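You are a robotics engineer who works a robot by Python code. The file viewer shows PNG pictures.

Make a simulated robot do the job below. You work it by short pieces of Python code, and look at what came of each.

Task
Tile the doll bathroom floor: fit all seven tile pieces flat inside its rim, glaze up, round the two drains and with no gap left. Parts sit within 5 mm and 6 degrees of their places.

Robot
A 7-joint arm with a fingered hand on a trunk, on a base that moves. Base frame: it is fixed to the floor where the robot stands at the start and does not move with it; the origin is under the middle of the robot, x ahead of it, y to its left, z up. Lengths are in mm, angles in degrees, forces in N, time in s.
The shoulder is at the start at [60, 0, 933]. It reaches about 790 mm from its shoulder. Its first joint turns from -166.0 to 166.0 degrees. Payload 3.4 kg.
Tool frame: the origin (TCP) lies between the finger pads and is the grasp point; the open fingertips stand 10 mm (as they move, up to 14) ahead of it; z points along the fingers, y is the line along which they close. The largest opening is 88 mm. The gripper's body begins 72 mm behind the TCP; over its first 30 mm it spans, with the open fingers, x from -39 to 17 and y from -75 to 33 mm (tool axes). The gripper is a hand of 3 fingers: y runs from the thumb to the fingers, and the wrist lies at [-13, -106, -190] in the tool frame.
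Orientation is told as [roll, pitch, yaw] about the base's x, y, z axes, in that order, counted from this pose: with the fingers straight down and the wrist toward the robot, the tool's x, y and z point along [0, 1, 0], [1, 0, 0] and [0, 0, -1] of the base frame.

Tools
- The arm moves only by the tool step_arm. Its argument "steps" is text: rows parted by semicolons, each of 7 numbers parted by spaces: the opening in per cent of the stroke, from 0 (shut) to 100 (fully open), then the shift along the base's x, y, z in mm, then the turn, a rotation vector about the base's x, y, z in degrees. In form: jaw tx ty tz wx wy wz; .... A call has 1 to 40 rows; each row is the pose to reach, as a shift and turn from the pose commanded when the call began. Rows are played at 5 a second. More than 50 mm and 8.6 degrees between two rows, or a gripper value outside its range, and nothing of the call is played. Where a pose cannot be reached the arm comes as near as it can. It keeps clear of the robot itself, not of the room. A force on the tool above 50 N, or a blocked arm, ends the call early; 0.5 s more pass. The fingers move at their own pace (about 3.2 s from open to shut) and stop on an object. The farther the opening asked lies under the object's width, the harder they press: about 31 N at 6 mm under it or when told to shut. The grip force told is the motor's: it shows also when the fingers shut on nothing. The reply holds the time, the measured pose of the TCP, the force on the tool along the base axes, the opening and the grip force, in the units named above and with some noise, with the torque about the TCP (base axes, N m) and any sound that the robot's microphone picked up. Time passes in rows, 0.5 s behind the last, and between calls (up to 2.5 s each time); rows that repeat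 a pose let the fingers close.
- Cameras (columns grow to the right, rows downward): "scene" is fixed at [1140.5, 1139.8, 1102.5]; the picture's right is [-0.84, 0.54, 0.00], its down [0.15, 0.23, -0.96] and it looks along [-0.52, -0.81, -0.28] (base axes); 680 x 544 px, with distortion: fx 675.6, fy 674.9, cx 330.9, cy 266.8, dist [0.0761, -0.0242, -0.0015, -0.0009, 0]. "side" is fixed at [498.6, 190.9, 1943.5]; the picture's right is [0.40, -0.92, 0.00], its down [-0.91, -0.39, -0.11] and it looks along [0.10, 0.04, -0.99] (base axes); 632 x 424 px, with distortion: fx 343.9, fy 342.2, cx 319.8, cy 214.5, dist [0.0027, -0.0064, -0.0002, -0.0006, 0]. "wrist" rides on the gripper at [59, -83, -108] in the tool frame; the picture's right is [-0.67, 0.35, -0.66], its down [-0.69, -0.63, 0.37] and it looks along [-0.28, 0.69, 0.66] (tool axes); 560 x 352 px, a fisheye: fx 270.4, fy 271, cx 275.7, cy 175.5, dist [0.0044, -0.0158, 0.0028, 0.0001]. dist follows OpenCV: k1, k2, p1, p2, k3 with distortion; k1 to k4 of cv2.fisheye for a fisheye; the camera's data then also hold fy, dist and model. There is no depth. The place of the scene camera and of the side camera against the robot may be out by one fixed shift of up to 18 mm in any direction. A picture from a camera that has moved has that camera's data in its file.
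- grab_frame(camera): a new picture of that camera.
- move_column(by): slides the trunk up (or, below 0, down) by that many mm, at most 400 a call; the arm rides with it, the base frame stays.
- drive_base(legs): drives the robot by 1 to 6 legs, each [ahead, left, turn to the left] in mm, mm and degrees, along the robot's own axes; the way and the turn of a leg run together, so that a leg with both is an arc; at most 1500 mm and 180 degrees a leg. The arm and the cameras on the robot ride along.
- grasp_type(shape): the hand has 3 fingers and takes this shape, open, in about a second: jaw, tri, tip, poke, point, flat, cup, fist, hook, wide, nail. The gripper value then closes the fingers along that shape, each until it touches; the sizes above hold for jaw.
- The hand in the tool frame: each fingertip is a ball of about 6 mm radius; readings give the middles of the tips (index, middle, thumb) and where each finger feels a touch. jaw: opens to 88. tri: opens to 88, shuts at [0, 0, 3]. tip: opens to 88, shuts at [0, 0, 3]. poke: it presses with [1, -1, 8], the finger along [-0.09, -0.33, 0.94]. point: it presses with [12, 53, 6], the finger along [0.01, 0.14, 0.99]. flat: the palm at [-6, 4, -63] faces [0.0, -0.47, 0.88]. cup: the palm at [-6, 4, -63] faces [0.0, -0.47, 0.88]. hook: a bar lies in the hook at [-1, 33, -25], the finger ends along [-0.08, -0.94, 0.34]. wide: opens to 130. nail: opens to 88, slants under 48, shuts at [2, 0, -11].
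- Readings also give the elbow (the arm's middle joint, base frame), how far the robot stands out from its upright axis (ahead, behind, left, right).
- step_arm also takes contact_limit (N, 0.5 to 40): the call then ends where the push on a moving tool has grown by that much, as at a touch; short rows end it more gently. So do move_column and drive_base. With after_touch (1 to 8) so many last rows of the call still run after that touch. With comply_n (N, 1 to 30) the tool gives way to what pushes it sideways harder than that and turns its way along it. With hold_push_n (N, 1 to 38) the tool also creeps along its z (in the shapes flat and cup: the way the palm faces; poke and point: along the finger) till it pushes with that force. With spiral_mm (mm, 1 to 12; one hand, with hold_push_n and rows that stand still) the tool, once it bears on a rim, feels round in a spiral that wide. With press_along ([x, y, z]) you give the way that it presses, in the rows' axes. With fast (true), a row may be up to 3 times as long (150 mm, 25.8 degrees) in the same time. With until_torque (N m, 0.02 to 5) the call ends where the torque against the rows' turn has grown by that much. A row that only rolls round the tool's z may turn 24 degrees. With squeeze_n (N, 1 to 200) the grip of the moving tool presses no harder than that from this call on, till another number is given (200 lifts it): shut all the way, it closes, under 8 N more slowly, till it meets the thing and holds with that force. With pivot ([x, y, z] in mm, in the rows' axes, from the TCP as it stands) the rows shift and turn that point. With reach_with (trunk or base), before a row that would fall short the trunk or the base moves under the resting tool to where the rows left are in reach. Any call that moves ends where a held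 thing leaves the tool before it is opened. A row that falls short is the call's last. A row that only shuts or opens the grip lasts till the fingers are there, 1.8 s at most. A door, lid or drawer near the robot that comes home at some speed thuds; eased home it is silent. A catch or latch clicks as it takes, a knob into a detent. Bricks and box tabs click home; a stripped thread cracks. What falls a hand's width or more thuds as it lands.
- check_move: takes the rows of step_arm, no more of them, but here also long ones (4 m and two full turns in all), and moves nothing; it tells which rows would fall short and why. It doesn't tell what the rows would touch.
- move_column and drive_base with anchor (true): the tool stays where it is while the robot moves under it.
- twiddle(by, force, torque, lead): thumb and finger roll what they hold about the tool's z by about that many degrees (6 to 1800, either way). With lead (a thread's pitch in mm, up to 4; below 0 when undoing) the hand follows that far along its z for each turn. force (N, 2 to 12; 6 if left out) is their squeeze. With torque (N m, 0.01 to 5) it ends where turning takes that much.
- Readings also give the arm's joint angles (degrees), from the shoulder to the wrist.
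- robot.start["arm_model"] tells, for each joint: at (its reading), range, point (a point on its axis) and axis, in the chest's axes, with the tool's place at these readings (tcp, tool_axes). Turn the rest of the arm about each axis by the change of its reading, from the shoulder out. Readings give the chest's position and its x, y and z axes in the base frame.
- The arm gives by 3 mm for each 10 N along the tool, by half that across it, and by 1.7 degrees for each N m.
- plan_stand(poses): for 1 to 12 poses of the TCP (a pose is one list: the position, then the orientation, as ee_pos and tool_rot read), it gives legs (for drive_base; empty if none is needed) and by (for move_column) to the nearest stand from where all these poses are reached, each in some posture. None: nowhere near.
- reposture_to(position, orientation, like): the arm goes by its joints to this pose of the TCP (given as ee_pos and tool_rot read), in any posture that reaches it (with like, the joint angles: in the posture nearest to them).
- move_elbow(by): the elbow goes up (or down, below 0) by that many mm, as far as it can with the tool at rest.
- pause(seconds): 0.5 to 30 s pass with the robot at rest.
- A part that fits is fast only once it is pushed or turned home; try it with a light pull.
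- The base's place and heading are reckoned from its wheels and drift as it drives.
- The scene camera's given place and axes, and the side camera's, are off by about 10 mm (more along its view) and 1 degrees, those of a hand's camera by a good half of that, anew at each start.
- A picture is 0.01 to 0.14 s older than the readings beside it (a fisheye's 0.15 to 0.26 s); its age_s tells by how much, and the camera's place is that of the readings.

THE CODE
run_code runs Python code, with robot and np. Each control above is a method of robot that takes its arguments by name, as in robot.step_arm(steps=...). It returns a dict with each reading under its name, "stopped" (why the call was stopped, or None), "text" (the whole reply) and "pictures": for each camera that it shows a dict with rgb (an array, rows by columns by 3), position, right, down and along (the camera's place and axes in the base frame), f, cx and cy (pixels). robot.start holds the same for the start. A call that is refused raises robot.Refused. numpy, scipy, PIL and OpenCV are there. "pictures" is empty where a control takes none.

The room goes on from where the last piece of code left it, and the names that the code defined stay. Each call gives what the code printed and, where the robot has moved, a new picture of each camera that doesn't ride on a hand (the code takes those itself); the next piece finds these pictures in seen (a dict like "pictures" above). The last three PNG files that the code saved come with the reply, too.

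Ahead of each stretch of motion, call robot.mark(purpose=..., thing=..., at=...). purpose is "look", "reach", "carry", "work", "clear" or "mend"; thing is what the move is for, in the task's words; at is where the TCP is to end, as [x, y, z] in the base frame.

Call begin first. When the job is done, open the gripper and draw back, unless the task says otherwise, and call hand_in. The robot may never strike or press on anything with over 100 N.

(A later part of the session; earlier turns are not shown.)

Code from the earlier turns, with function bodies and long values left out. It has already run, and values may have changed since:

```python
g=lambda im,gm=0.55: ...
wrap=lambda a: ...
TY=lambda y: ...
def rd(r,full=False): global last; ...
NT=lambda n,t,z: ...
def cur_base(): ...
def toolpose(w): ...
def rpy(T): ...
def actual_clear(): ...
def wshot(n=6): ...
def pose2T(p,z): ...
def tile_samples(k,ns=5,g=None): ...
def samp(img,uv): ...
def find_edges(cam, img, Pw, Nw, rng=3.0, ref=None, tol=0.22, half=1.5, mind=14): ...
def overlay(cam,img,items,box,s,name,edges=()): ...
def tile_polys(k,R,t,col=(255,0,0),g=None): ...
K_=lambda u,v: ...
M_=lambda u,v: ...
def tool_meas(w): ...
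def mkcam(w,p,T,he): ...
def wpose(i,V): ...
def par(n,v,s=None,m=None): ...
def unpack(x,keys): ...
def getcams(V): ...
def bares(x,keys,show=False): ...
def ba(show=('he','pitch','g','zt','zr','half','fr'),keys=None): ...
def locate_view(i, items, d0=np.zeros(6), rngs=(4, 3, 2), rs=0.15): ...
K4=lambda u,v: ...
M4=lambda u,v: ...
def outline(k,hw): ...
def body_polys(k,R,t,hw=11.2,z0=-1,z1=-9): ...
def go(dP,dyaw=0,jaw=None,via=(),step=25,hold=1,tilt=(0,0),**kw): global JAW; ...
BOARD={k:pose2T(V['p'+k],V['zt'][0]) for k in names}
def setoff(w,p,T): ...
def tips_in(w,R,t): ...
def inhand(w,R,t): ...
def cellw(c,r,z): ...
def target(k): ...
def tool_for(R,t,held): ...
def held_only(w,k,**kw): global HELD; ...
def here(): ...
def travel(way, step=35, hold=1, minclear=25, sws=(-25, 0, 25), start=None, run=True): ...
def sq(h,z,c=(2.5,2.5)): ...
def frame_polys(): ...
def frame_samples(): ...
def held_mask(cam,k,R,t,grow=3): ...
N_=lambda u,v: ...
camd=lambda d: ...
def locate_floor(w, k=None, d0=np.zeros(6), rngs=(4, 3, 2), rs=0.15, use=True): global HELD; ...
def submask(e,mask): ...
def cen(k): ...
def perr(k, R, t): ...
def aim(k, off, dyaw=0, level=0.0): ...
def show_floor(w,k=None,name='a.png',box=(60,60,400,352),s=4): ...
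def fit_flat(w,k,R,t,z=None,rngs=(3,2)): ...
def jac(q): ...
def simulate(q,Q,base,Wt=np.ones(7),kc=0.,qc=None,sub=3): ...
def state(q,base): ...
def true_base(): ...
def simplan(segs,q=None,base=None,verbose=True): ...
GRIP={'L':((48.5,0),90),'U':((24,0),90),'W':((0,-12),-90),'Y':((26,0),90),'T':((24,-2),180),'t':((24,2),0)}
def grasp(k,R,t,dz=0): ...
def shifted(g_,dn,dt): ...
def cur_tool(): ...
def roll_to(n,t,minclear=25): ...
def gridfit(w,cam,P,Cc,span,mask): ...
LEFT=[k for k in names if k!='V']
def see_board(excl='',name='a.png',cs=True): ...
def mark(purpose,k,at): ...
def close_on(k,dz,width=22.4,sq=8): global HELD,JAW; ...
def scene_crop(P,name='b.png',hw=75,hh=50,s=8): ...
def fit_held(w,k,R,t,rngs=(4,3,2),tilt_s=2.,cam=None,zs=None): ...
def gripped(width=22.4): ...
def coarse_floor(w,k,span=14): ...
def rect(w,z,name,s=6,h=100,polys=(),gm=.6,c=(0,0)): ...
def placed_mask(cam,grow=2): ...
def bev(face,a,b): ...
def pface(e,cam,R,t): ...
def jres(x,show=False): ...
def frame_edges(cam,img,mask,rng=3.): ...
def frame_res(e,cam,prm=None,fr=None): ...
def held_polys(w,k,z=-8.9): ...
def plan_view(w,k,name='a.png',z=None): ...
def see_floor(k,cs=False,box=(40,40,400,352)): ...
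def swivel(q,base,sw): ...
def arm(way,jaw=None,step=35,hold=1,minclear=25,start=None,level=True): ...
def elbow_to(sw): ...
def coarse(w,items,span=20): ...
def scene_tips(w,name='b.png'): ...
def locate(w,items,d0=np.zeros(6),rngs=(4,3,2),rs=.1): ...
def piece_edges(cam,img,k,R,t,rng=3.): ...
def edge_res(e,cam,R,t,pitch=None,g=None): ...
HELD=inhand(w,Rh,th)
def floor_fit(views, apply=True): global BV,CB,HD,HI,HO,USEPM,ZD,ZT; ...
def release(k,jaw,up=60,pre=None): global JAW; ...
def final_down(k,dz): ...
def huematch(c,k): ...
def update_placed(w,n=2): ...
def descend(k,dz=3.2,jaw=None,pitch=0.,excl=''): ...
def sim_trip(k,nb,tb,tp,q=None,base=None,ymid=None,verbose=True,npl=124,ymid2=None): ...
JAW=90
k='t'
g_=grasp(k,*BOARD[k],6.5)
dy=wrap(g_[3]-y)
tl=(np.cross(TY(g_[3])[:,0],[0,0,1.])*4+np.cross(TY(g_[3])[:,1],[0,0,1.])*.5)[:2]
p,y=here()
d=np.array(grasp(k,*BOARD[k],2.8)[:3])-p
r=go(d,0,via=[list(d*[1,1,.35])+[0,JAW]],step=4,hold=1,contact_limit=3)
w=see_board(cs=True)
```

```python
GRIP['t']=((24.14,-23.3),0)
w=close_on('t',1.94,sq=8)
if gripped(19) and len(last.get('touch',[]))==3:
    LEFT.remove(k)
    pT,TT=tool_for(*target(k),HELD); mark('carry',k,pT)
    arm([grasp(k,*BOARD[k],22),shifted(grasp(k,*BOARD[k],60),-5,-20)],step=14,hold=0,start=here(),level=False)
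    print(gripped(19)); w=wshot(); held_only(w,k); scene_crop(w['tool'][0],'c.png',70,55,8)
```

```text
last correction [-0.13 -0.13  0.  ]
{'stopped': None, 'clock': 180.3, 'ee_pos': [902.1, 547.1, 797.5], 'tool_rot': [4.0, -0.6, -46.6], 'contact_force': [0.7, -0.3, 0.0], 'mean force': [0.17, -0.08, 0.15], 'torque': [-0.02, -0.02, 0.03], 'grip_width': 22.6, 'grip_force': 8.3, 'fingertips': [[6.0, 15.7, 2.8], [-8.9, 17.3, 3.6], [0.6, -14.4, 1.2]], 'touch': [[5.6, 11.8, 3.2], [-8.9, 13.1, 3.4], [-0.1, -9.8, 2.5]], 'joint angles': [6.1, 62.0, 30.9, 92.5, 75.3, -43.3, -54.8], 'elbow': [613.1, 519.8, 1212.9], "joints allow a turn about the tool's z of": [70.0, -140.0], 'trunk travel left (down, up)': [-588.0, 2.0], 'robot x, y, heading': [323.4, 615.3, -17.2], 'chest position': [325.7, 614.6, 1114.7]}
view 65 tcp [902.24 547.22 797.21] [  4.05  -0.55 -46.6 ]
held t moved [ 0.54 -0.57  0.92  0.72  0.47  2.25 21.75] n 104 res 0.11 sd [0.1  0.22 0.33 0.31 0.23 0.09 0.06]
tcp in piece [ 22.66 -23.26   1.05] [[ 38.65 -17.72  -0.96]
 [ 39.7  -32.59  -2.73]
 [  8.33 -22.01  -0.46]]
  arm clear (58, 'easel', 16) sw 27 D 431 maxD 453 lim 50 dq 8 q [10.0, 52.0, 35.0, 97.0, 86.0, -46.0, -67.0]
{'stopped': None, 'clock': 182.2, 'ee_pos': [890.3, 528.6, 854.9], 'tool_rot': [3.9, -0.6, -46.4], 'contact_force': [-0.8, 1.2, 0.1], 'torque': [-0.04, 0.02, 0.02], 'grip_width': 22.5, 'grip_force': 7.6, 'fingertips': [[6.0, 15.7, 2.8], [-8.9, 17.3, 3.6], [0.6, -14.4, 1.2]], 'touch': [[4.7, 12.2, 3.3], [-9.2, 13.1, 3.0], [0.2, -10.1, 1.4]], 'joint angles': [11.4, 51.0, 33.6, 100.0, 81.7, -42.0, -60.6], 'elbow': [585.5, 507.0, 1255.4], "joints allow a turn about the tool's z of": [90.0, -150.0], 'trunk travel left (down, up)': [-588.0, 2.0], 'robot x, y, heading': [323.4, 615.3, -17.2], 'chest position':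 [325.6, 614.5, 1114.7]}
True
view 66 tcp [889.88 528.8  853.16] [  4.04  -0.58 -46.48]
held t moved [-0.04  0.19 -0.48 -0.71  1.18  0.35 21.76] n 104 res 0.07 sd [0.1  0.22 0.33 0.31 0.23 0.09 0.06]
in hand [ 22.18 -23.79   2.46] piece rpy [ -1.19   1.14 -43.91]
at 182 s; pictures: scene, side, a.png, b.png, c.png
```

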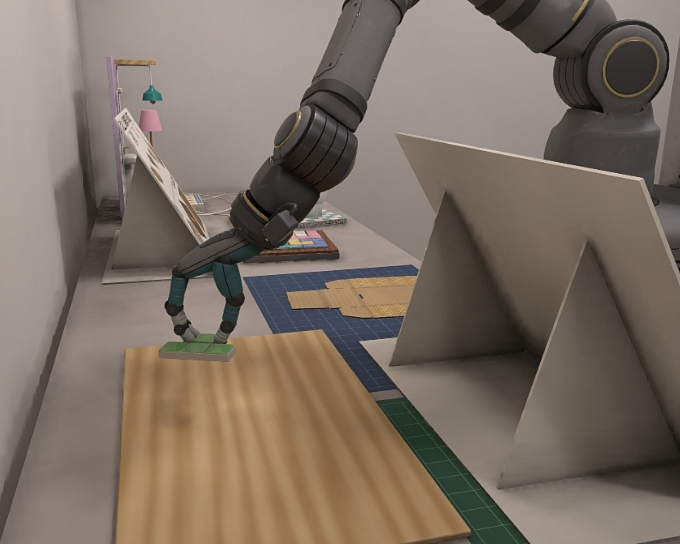

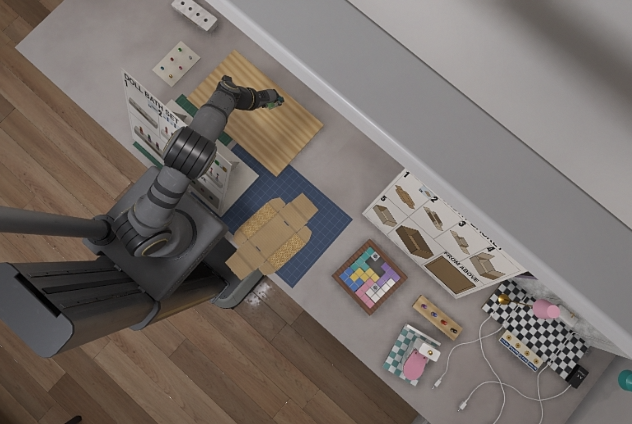

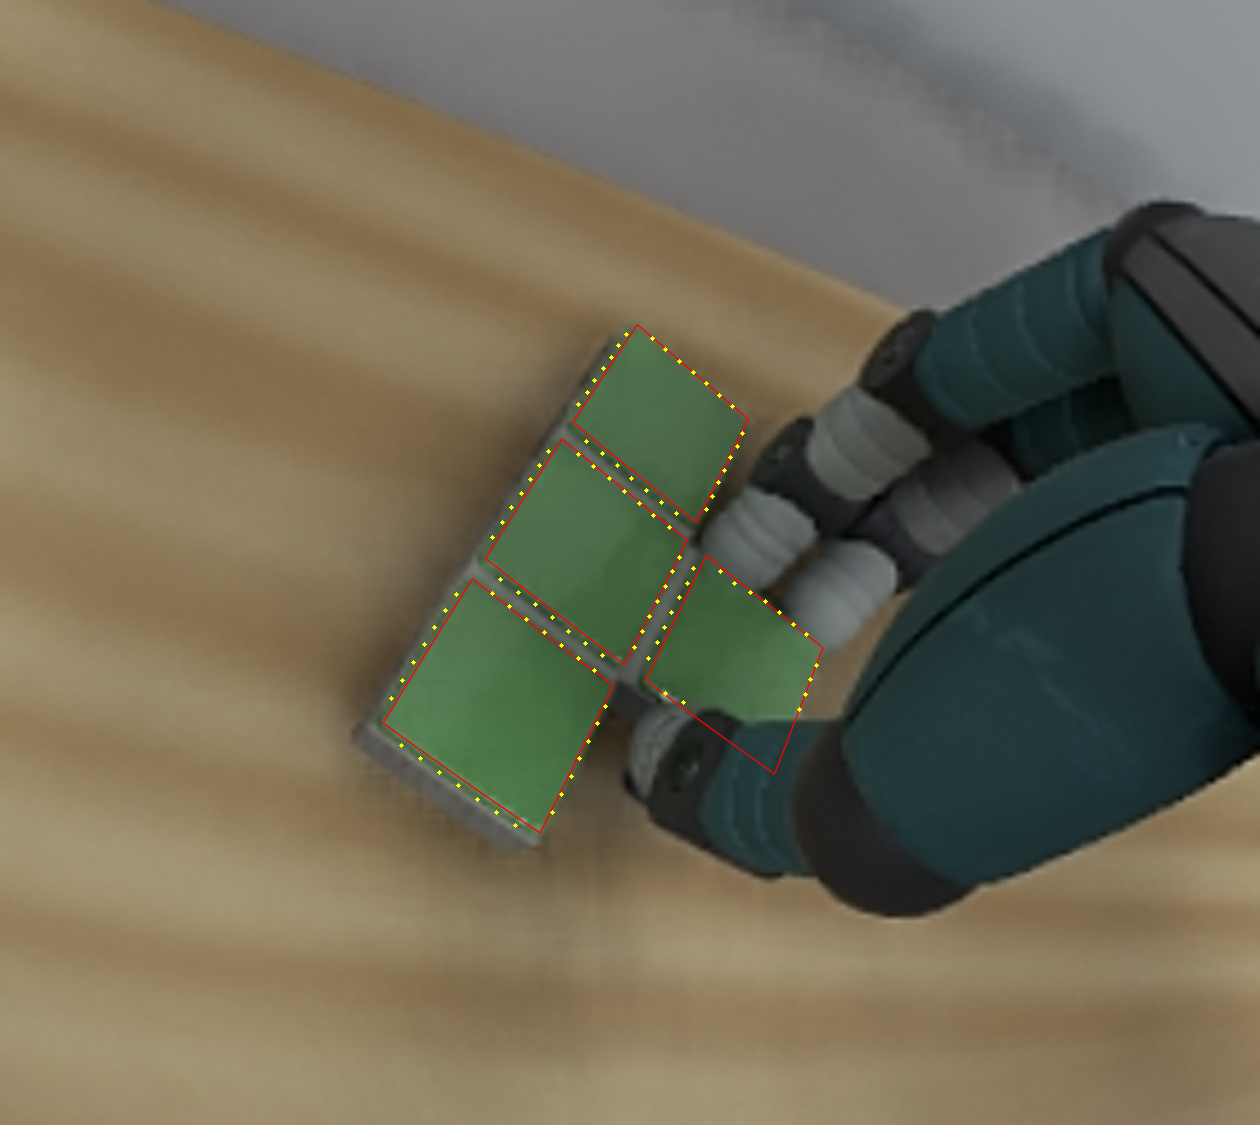

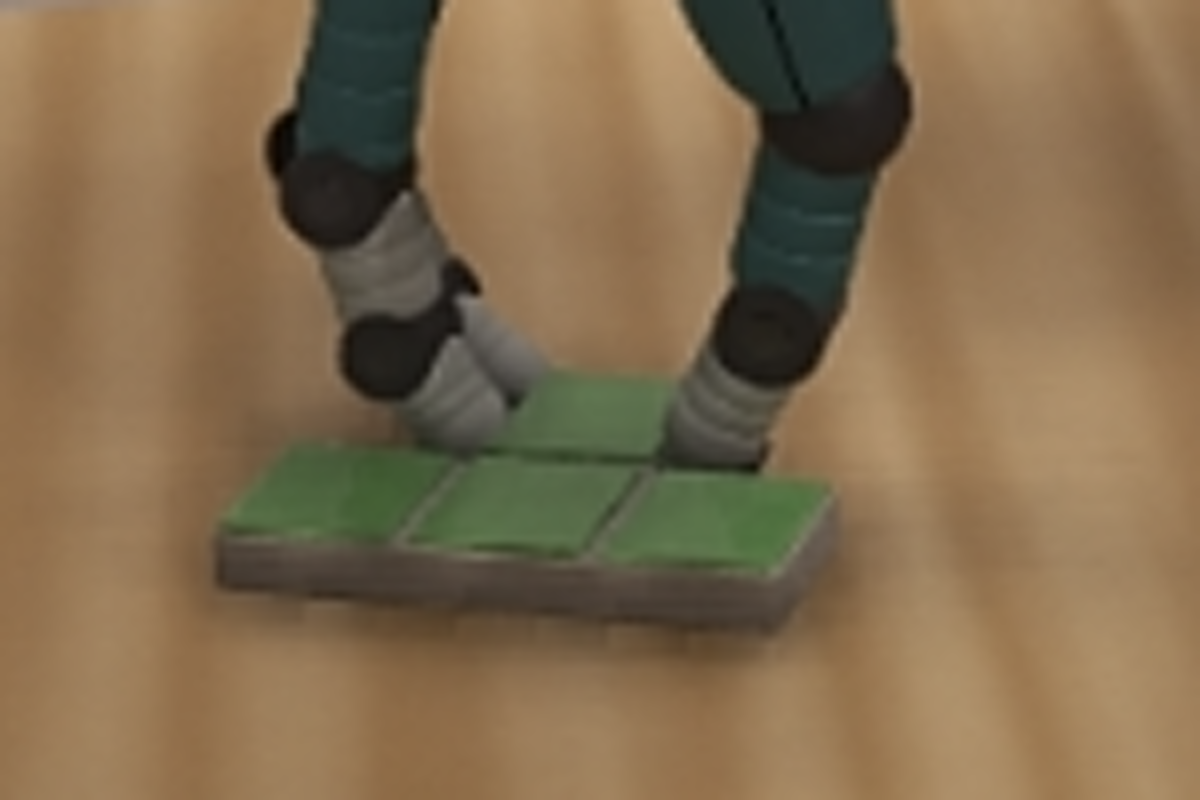

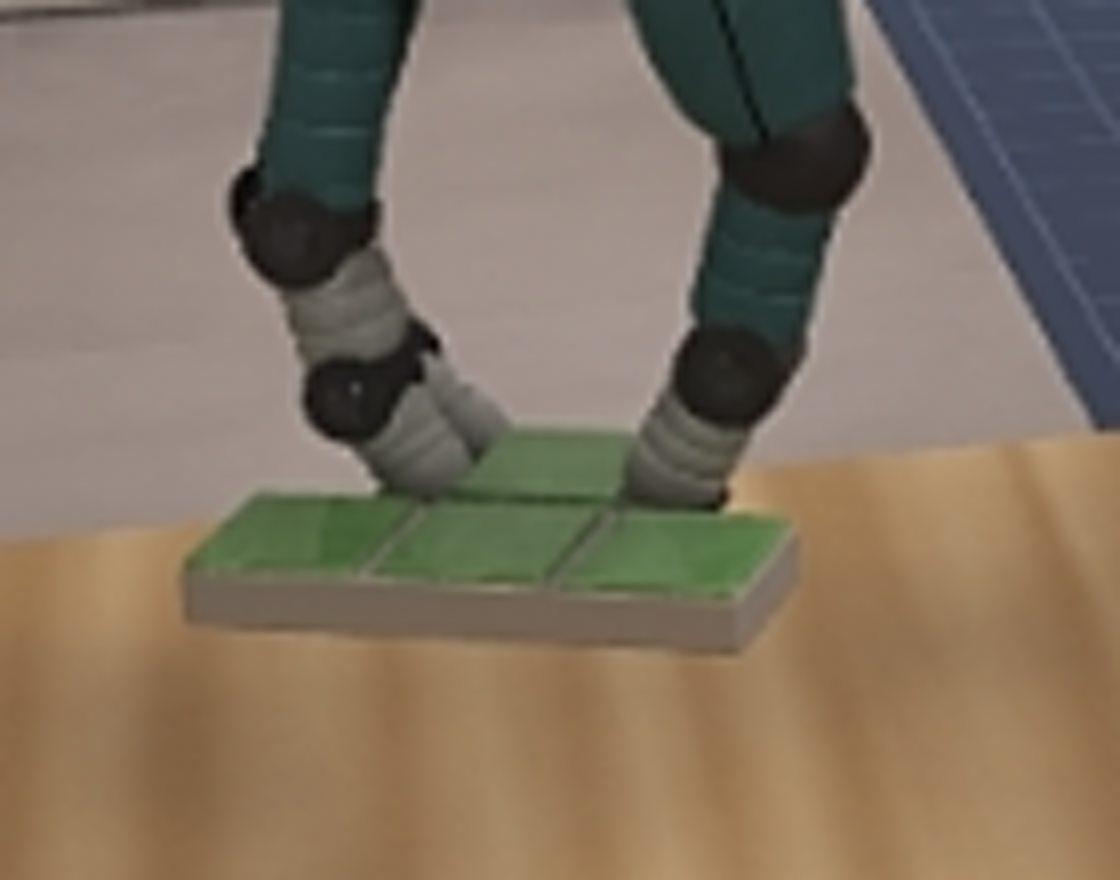

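```python
pT,TT=tool_for(*target(k),HELD); yT=rpy(TT)[2]; print(pT,rpy(TT))
way=[NT(550,370,872)+[30],list(pT+NT(4,20,50))+[yT],list(pT+[0,0,30])+[yT]]
simplan([('drive',(124,440)),('arm',way)])
roll_to(124,440)
arm(way,hold=2,level=True)
w=see_floor(k,True); print(actual_clear())
```

```text
[558.3443453   -8.93658624 804.19620418] [ 5.22577469 -1.67390188 64.43145039]
  drive clear (66, 'easel', 18) sw 26 D 421 maxD 421 lim 47 dq 0 q [11.0, 51.0, 34.0, 100.0, 82.0, -42.0, -61.0]
  arm clear (89, 'easel2', 27) sw 41 D 527 maxD 527 lim 20 dq 11 q [71.0, 75.0, 43.0, 61.0, -13.0, 77.0, -123.0]
  drive clear (66, 'easel', 18) sw 26 D 421 maxD 421 lim 47 dq 0 q [11.0, 51.0, 34.0, 100.0, 82.0, -42.0, -61.0]
leg [-3.6, -245.1, 0.0]
{'stopped': None, 'clock': 184.1, 'ee_pos': [817.2, 302.4, 854.5], 'tool_rot': [3.8, -0.6, -46.1], 'contact_force': [0.5, 0.5, -1.1], 'torque': [-0.06, 0.0, 0.02], 'grip_width': 22.5, 'grip_force': 8.4, 'fingertips': [[6.0, 15.7, 2.8], [-8.9, 17.3, 3.6], [0.6, -14.4, 1.2]], 'touch': [[5.6, 12.4, 3.0], [-9.7, 12.9, 2.7], [0.1, -10.5, 2.1]], 'joint angles': [11.4, 51.0, 33.6, 100.0, 81.7, -42.0, -60.7], 'elbow': [514.1, 278.7, 1257.3], 'trunk travel left (down, up)': [-588.0, 2.0], 'robot x, y, heading': [253.7, 383.2, -16.8], 'chest position': [252.0, 383.7, 1114.1]}
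  arm clear (89, 'easel2', 27) sw 42 D 529 maxD 529 lim 19 dq 11 q [71.0, 75.0, 43.0, 60.0, -14.0, 78.0, -123.0]
{'stopped': None, 'clock': 188.7, 'ee_pos': [556.9, -8.6, 834.9], 'tool_rot': [0.2, 0.4, 64.5], 'contact_force': [-0.8, -0.5, 0.2], 'mean force': [0.04, -0.41, -0.45], 'torque': [0.01, -0.02, -0.03], 'grip_width': 21.6, 'grip_force': 8.0, 'fingertips': [[4.7, 16.2, 3.3], [-8.8, 17.2, 2.8], [0.6, -14.4, 1.2]], 'touch': [[5.6, 11.7, 3.5], [-10.0, 13.7, 2.8], [-0.1, -11.2, 2.6]], 'joint angles': [73.4, 77.3, 48.3, 60.6, -19.4, 78.2, -119.8], 'elbow': [334.9, 107.3, 1150.3], "joints allow a turn about the tool's z of": [360.0, -70.0], 'trunk travel left (down, up)': [-588.0, 2.0], 'robot x, y, heading': [253.8, 383.3, -16.8], 'chest position': [251.8, 383.0, 1113.9]}
view 67 tcp [557.6   -8.71 834.47] [ 0.35  0.26 64.58]
coarse [ 0.03 -2.    4.  ] 149
held t moved [-0.23 -0.51  0.33  0.35 -0.37 -0.45 21.61] n 92 res 0.2 sd [0.25 0.2  0.43 0.26 0.39 0.16 0.07]
floor [-2.4   4.09 -0.83  0.19 -0.06 -0.22] 50 [('V', 120), ('L', 99), ('U', 140), ('W', 119), ('Y', 84), ('T', 73)] res 0.08 sd [0.07 0.08 0.13 0.07 0.07 0.04]
t error [-2.13 -3.12 28.49  5.   -1.57 -0.73]
force in floor axes [ 0.4  0.2 -0.4]
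((89, 'easel2', 27), np.float64(47.7), 528)
at 189 s; pictures: scene, side, a.png, b.png, c.png
```

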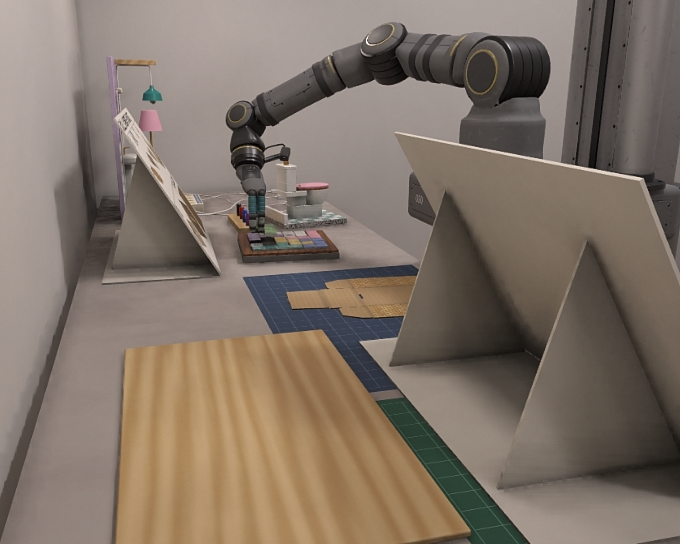

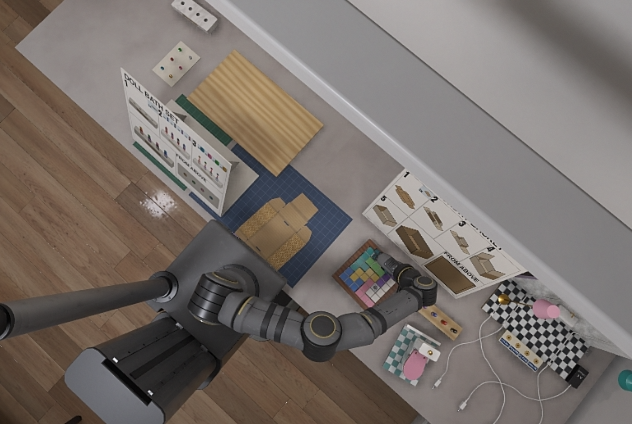

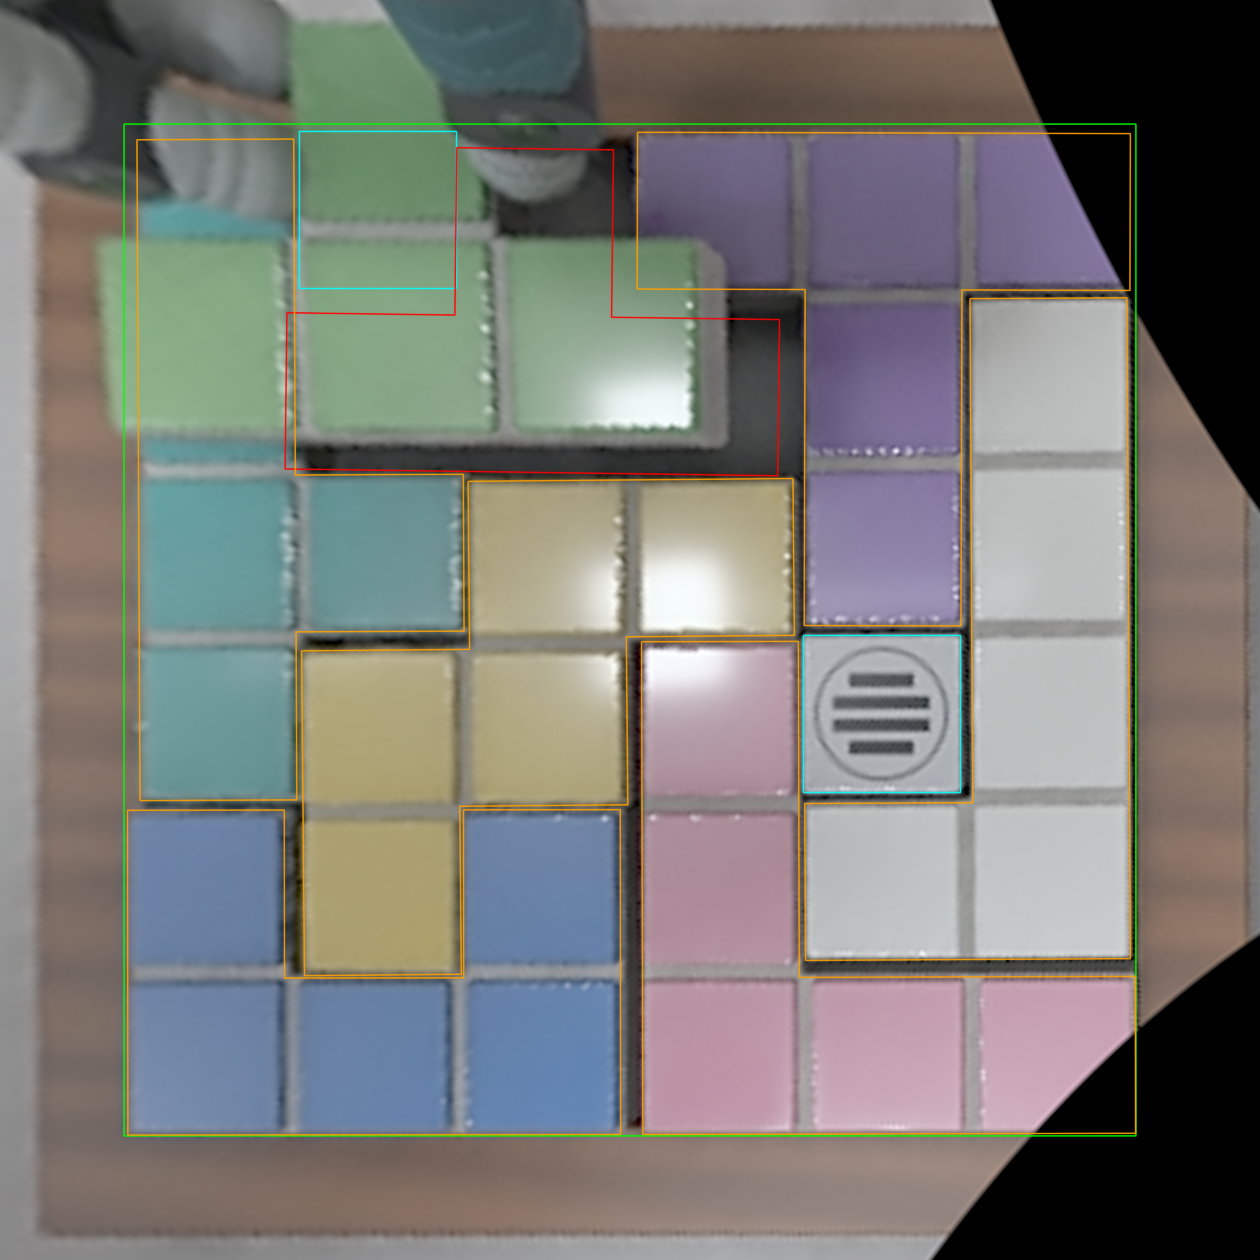

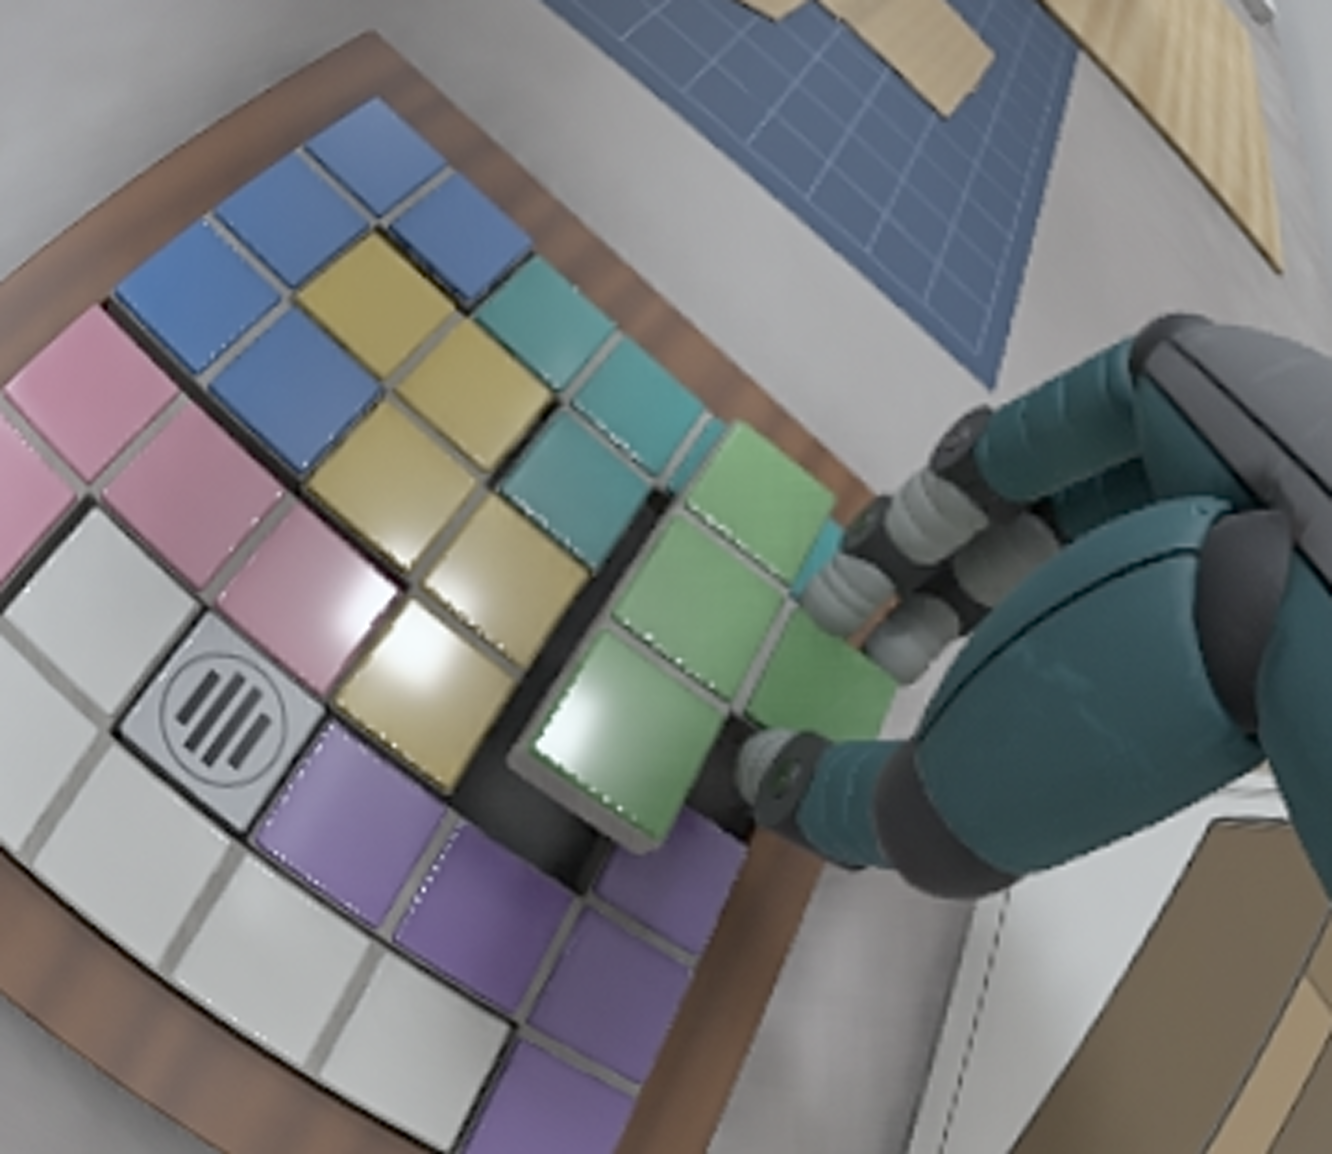

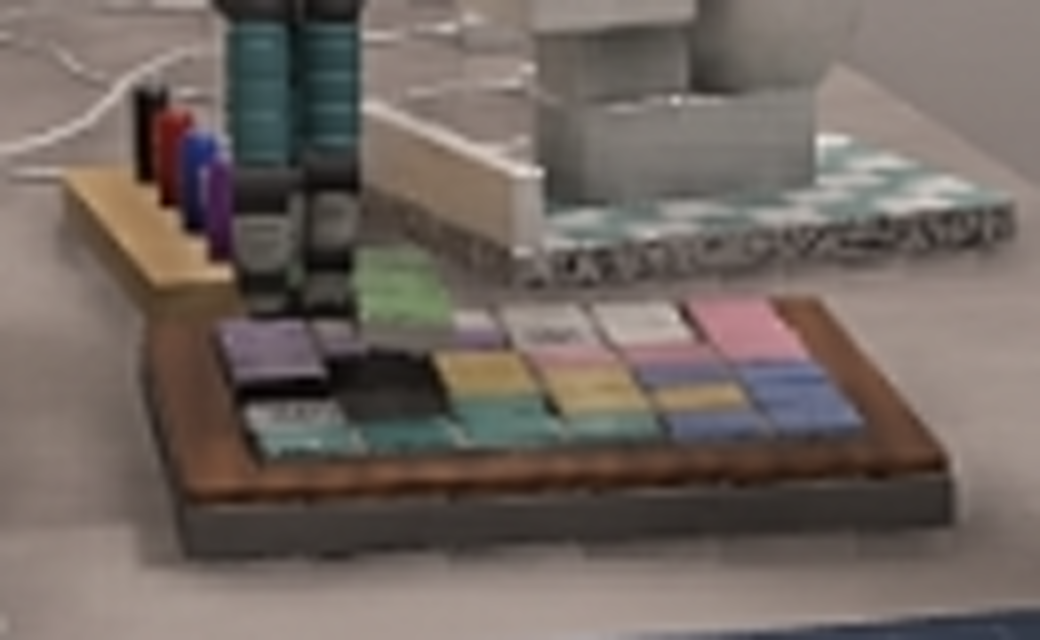

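```python
dP,dy,tl=aim('t',[0.4,-1.6,13.2],dyaw=0.0); print(dP,dy,tl)
r=go(dP,dy,via=[list(dP*[.95,.95,.5])+[dy,JAW]],step=7,hold=2); print(r['stopped']); w=see_floor('t',box=(120,100,340,320))
overlay(w['cam'],g(w['f32'],.7),tile_polys(k,*w['held']),(150,120,320,300),6.5,'b.png',[w['eh']])
```

```text
[  0.51095486  -2.72487562 -15.28961279] 0.7302742891614603 [0. 0.]
{'stopped': None, 'clock': 191.3, 'ee_pos': [557.4, -10.3, 817.9], 'tool_rot': [0.1, 0.4, 64.9], 'contact_force': [-0.6, -0.1, -0.4], 'mean force': [0.14, -0.25, -0.27], 'torque': [-0.02, 0.01, -0.03], 'grip_width': 21.6, 'grip_force': 8.5, 'fingertips': [[4.7, 16.2, 3.3], [-8.8, 17.2, 2.8], [0.6, -14.4, 1.2]], 'touch': [[4.9, 11.9, 3.1], [-9.2, 12.2, 3.0], [-0.2, -11.5, 1.9]], 'joint angles': [72.2, 79.8, 47.4, 58.0, -20.0, 78.1, -121.2], 'elbow': [339.6, 102.6, 1138.4], "joints allow a turn about the tool's z of": [360.0, -70.0], 'trunk travel left (down, up)': [-588.0, 2.0], 'robot x, y, heading': [253.8, 383.3, -16.8], 'chest position': [251.9, 383.0, 1113.9]}
None
view 68 tcp [557.28 -10.65 819.26] [ 0.1   0.3  65.07]
held t moved [ 0.04  0.04 -0.04 -0.17 -0.07  0.07 21.62] n 87 res 0.17 sd [0.25 0.21 0.44 0.26 0.38 0.15 0.08]
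floor [ 0.1  -0.72 -0.04 -0.09 -0.12  0.1 ] 51 [('V', 107), ('L', 98), ('U', 140), ('W', 125), ('Y', 92), ('T', 67)] res 0.09 sd [0.05 0.06 0.12 0.06 0.07 0.04]
t error [ 0.26 -1.93 13.03  5.5  -1.95 -0.1 ]
force in floor axes [ 0.2  0.2 -0.3]
at 191 s; pictures: scene, side, a.png, c.png, b.png
```

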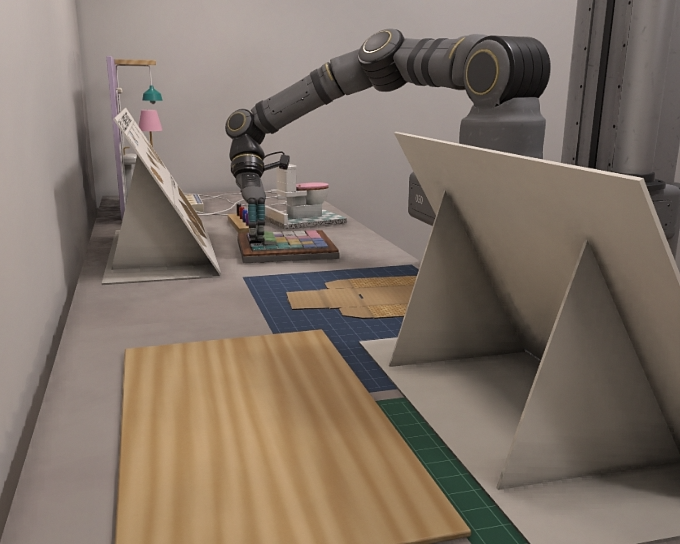

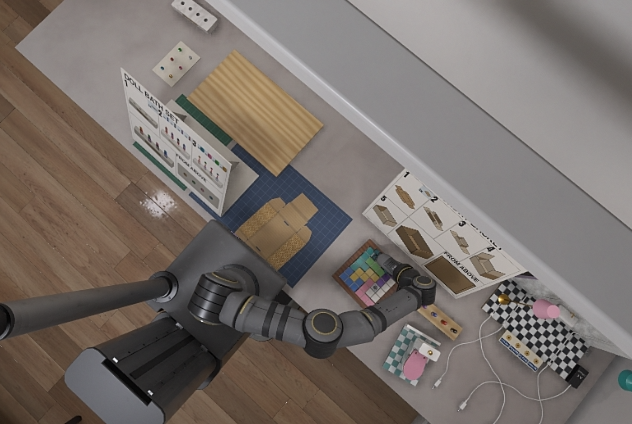

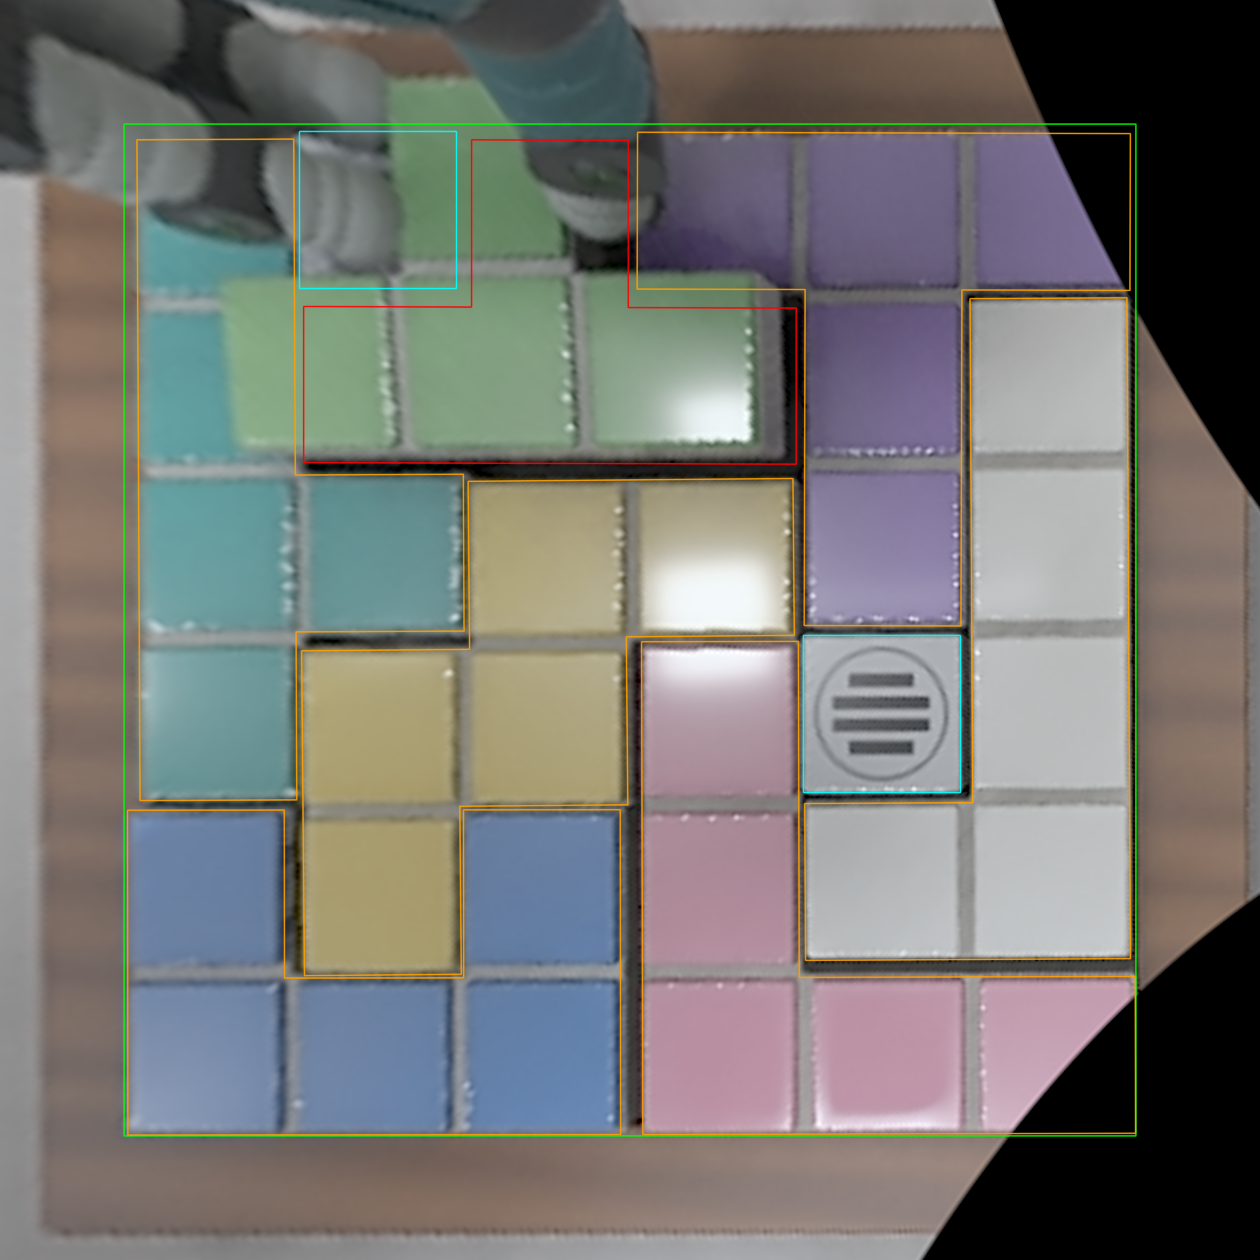

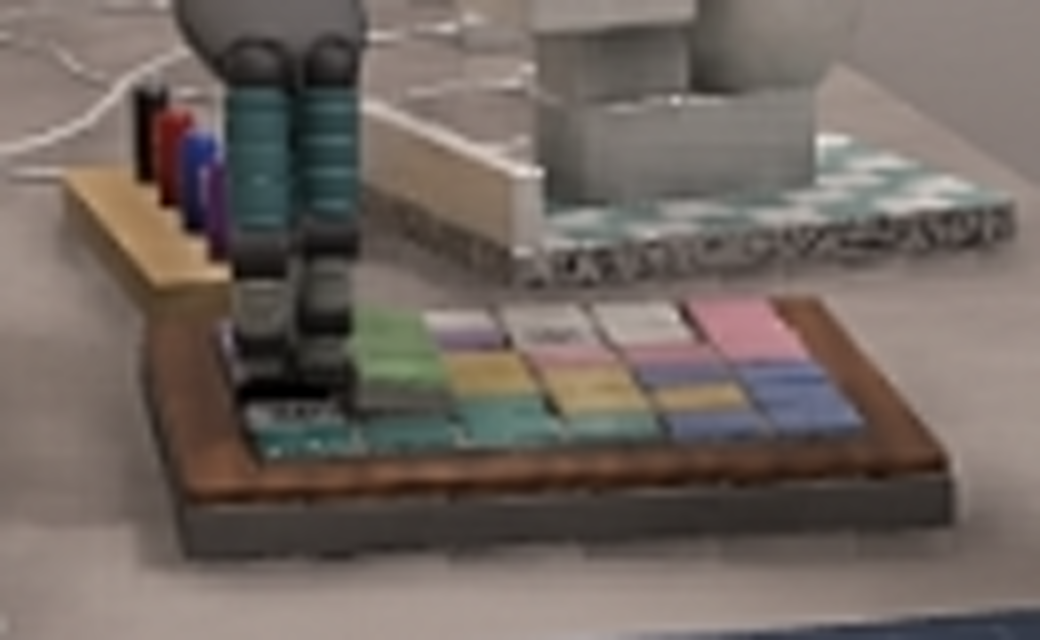

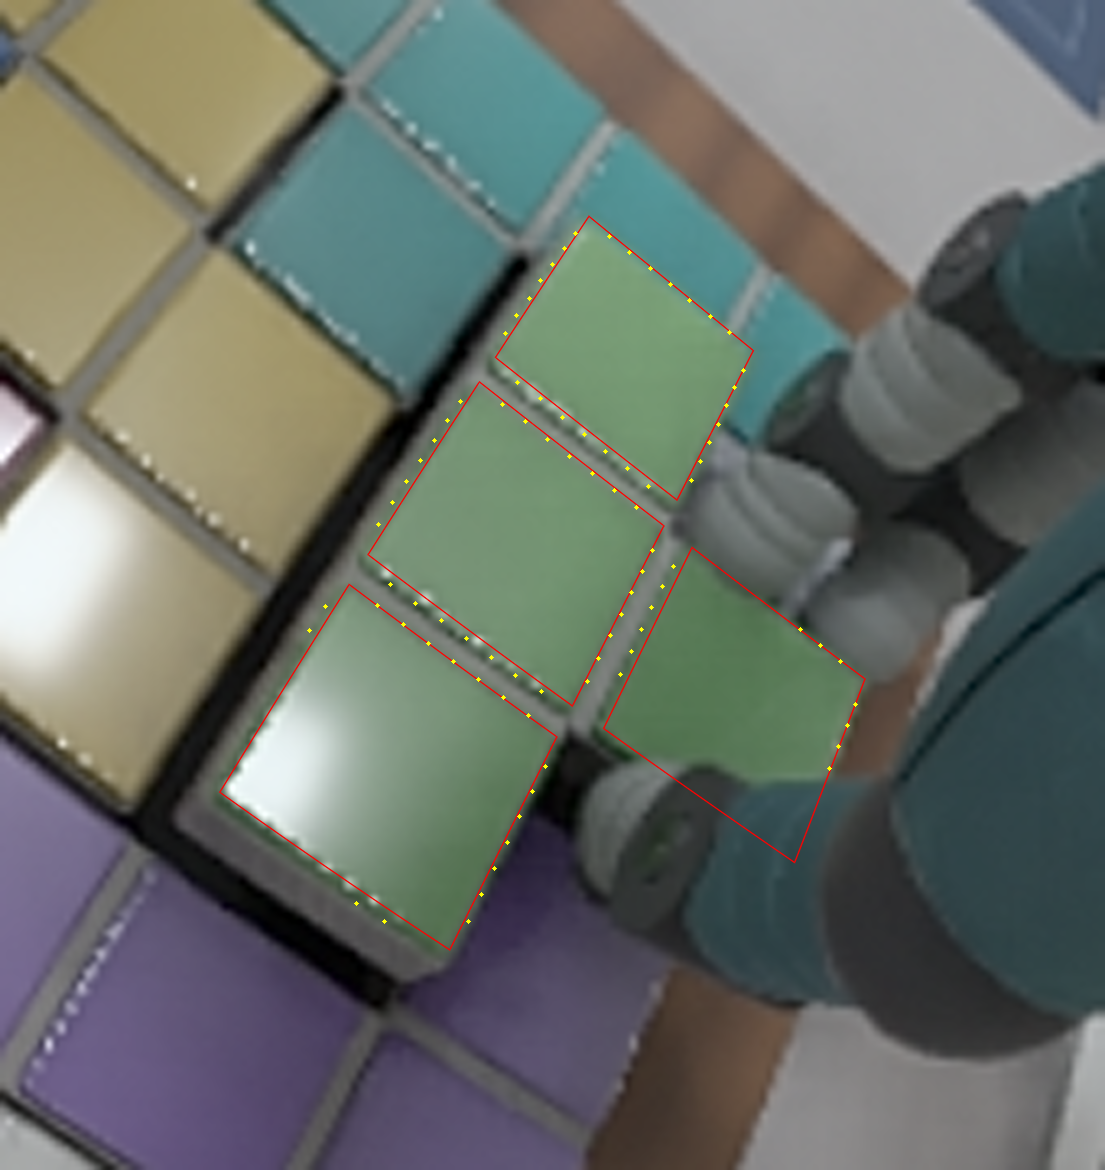

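```python
dP,dy,tl=aim('t',[0.45,-1.7,6.6]); print(dP)
r=go(dP,0,via=[list(dP*[1,1,.25])+[0,JAW]],step=1.5,hold=2,contact_limit=2); print(r['stopped']); w=see_floor('t')
overlay(w['cam'],g(w['f32'],.7),tile_polys(k,*w['held']),(150,120,320,300),6.5,'b.png',[w['eh']])
```

```text
[ 0.15400417 -0.24036644 -6.42510755]
{'stopped': None, 'clock': 193.3, 'ee_pos': [556.6, -9.7, 813.1], 'tool_rot': [0.1, 0.4, 64.9], 'contact_force': [0.1, -0.4, -0.8], 'mean force': [0.23, 0.12, -0.15], 'torque': [-0.03, 0.01, -0.01], 'grip_width': 21.7, 'grip_force': 7.8, 'fingertips': [[3.5, 16.2, 3.1], [-8.5, 17.8, 2.8], [-1.6, -15.7, 2.3]], 'touch': [[4.1, 12.1, 2.5], [-9.2, 13.4, 3.0], [-0.4, -10.9, 1.8]], 'joint angles': [71.8, 80.7, 47.1, 57.1, -20.1, 78.0, -121.6], 'elbow': [342.6, 104.8, 1133.9], "joints allow a turn about the tool's z of": [360.0, -60.0], 'trunk travel left (down, up)': [-588.0, 2.0], 'robot x, y, heading': [253.8, 383.3, -16.8], 'chest position': [251.9, 382.9, 1113.9]}
None
view 69 tcp [557.27 -11.33 812.19] [ 0.2   0.35 64.95]
held t moved [ 0.65 -0.42  0.11 -0.42  0.55  1.46 21.65] n 92 res 0.16 sd [0.24 0.21 0.44 0.25 0.4  0.14 0.08]
floor [-0.    0.3  -0.23 -0.12 -0.15  0.06] 53 [('V', 107), ('L', 97), ('U', 140), ('W', 124), ('Y', 97), ('T', 71)] res 0.1 sd [0.04 0.06 0.11 0.06 0.07 0.03]
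t error [ 0.31 -1.66  7.02  5.16 -2.52  1.39]
force in floor axes [-0.2  0.2 -0.2]
at 193 s; pictures: scene, side, a.png, c.png, b.png
```

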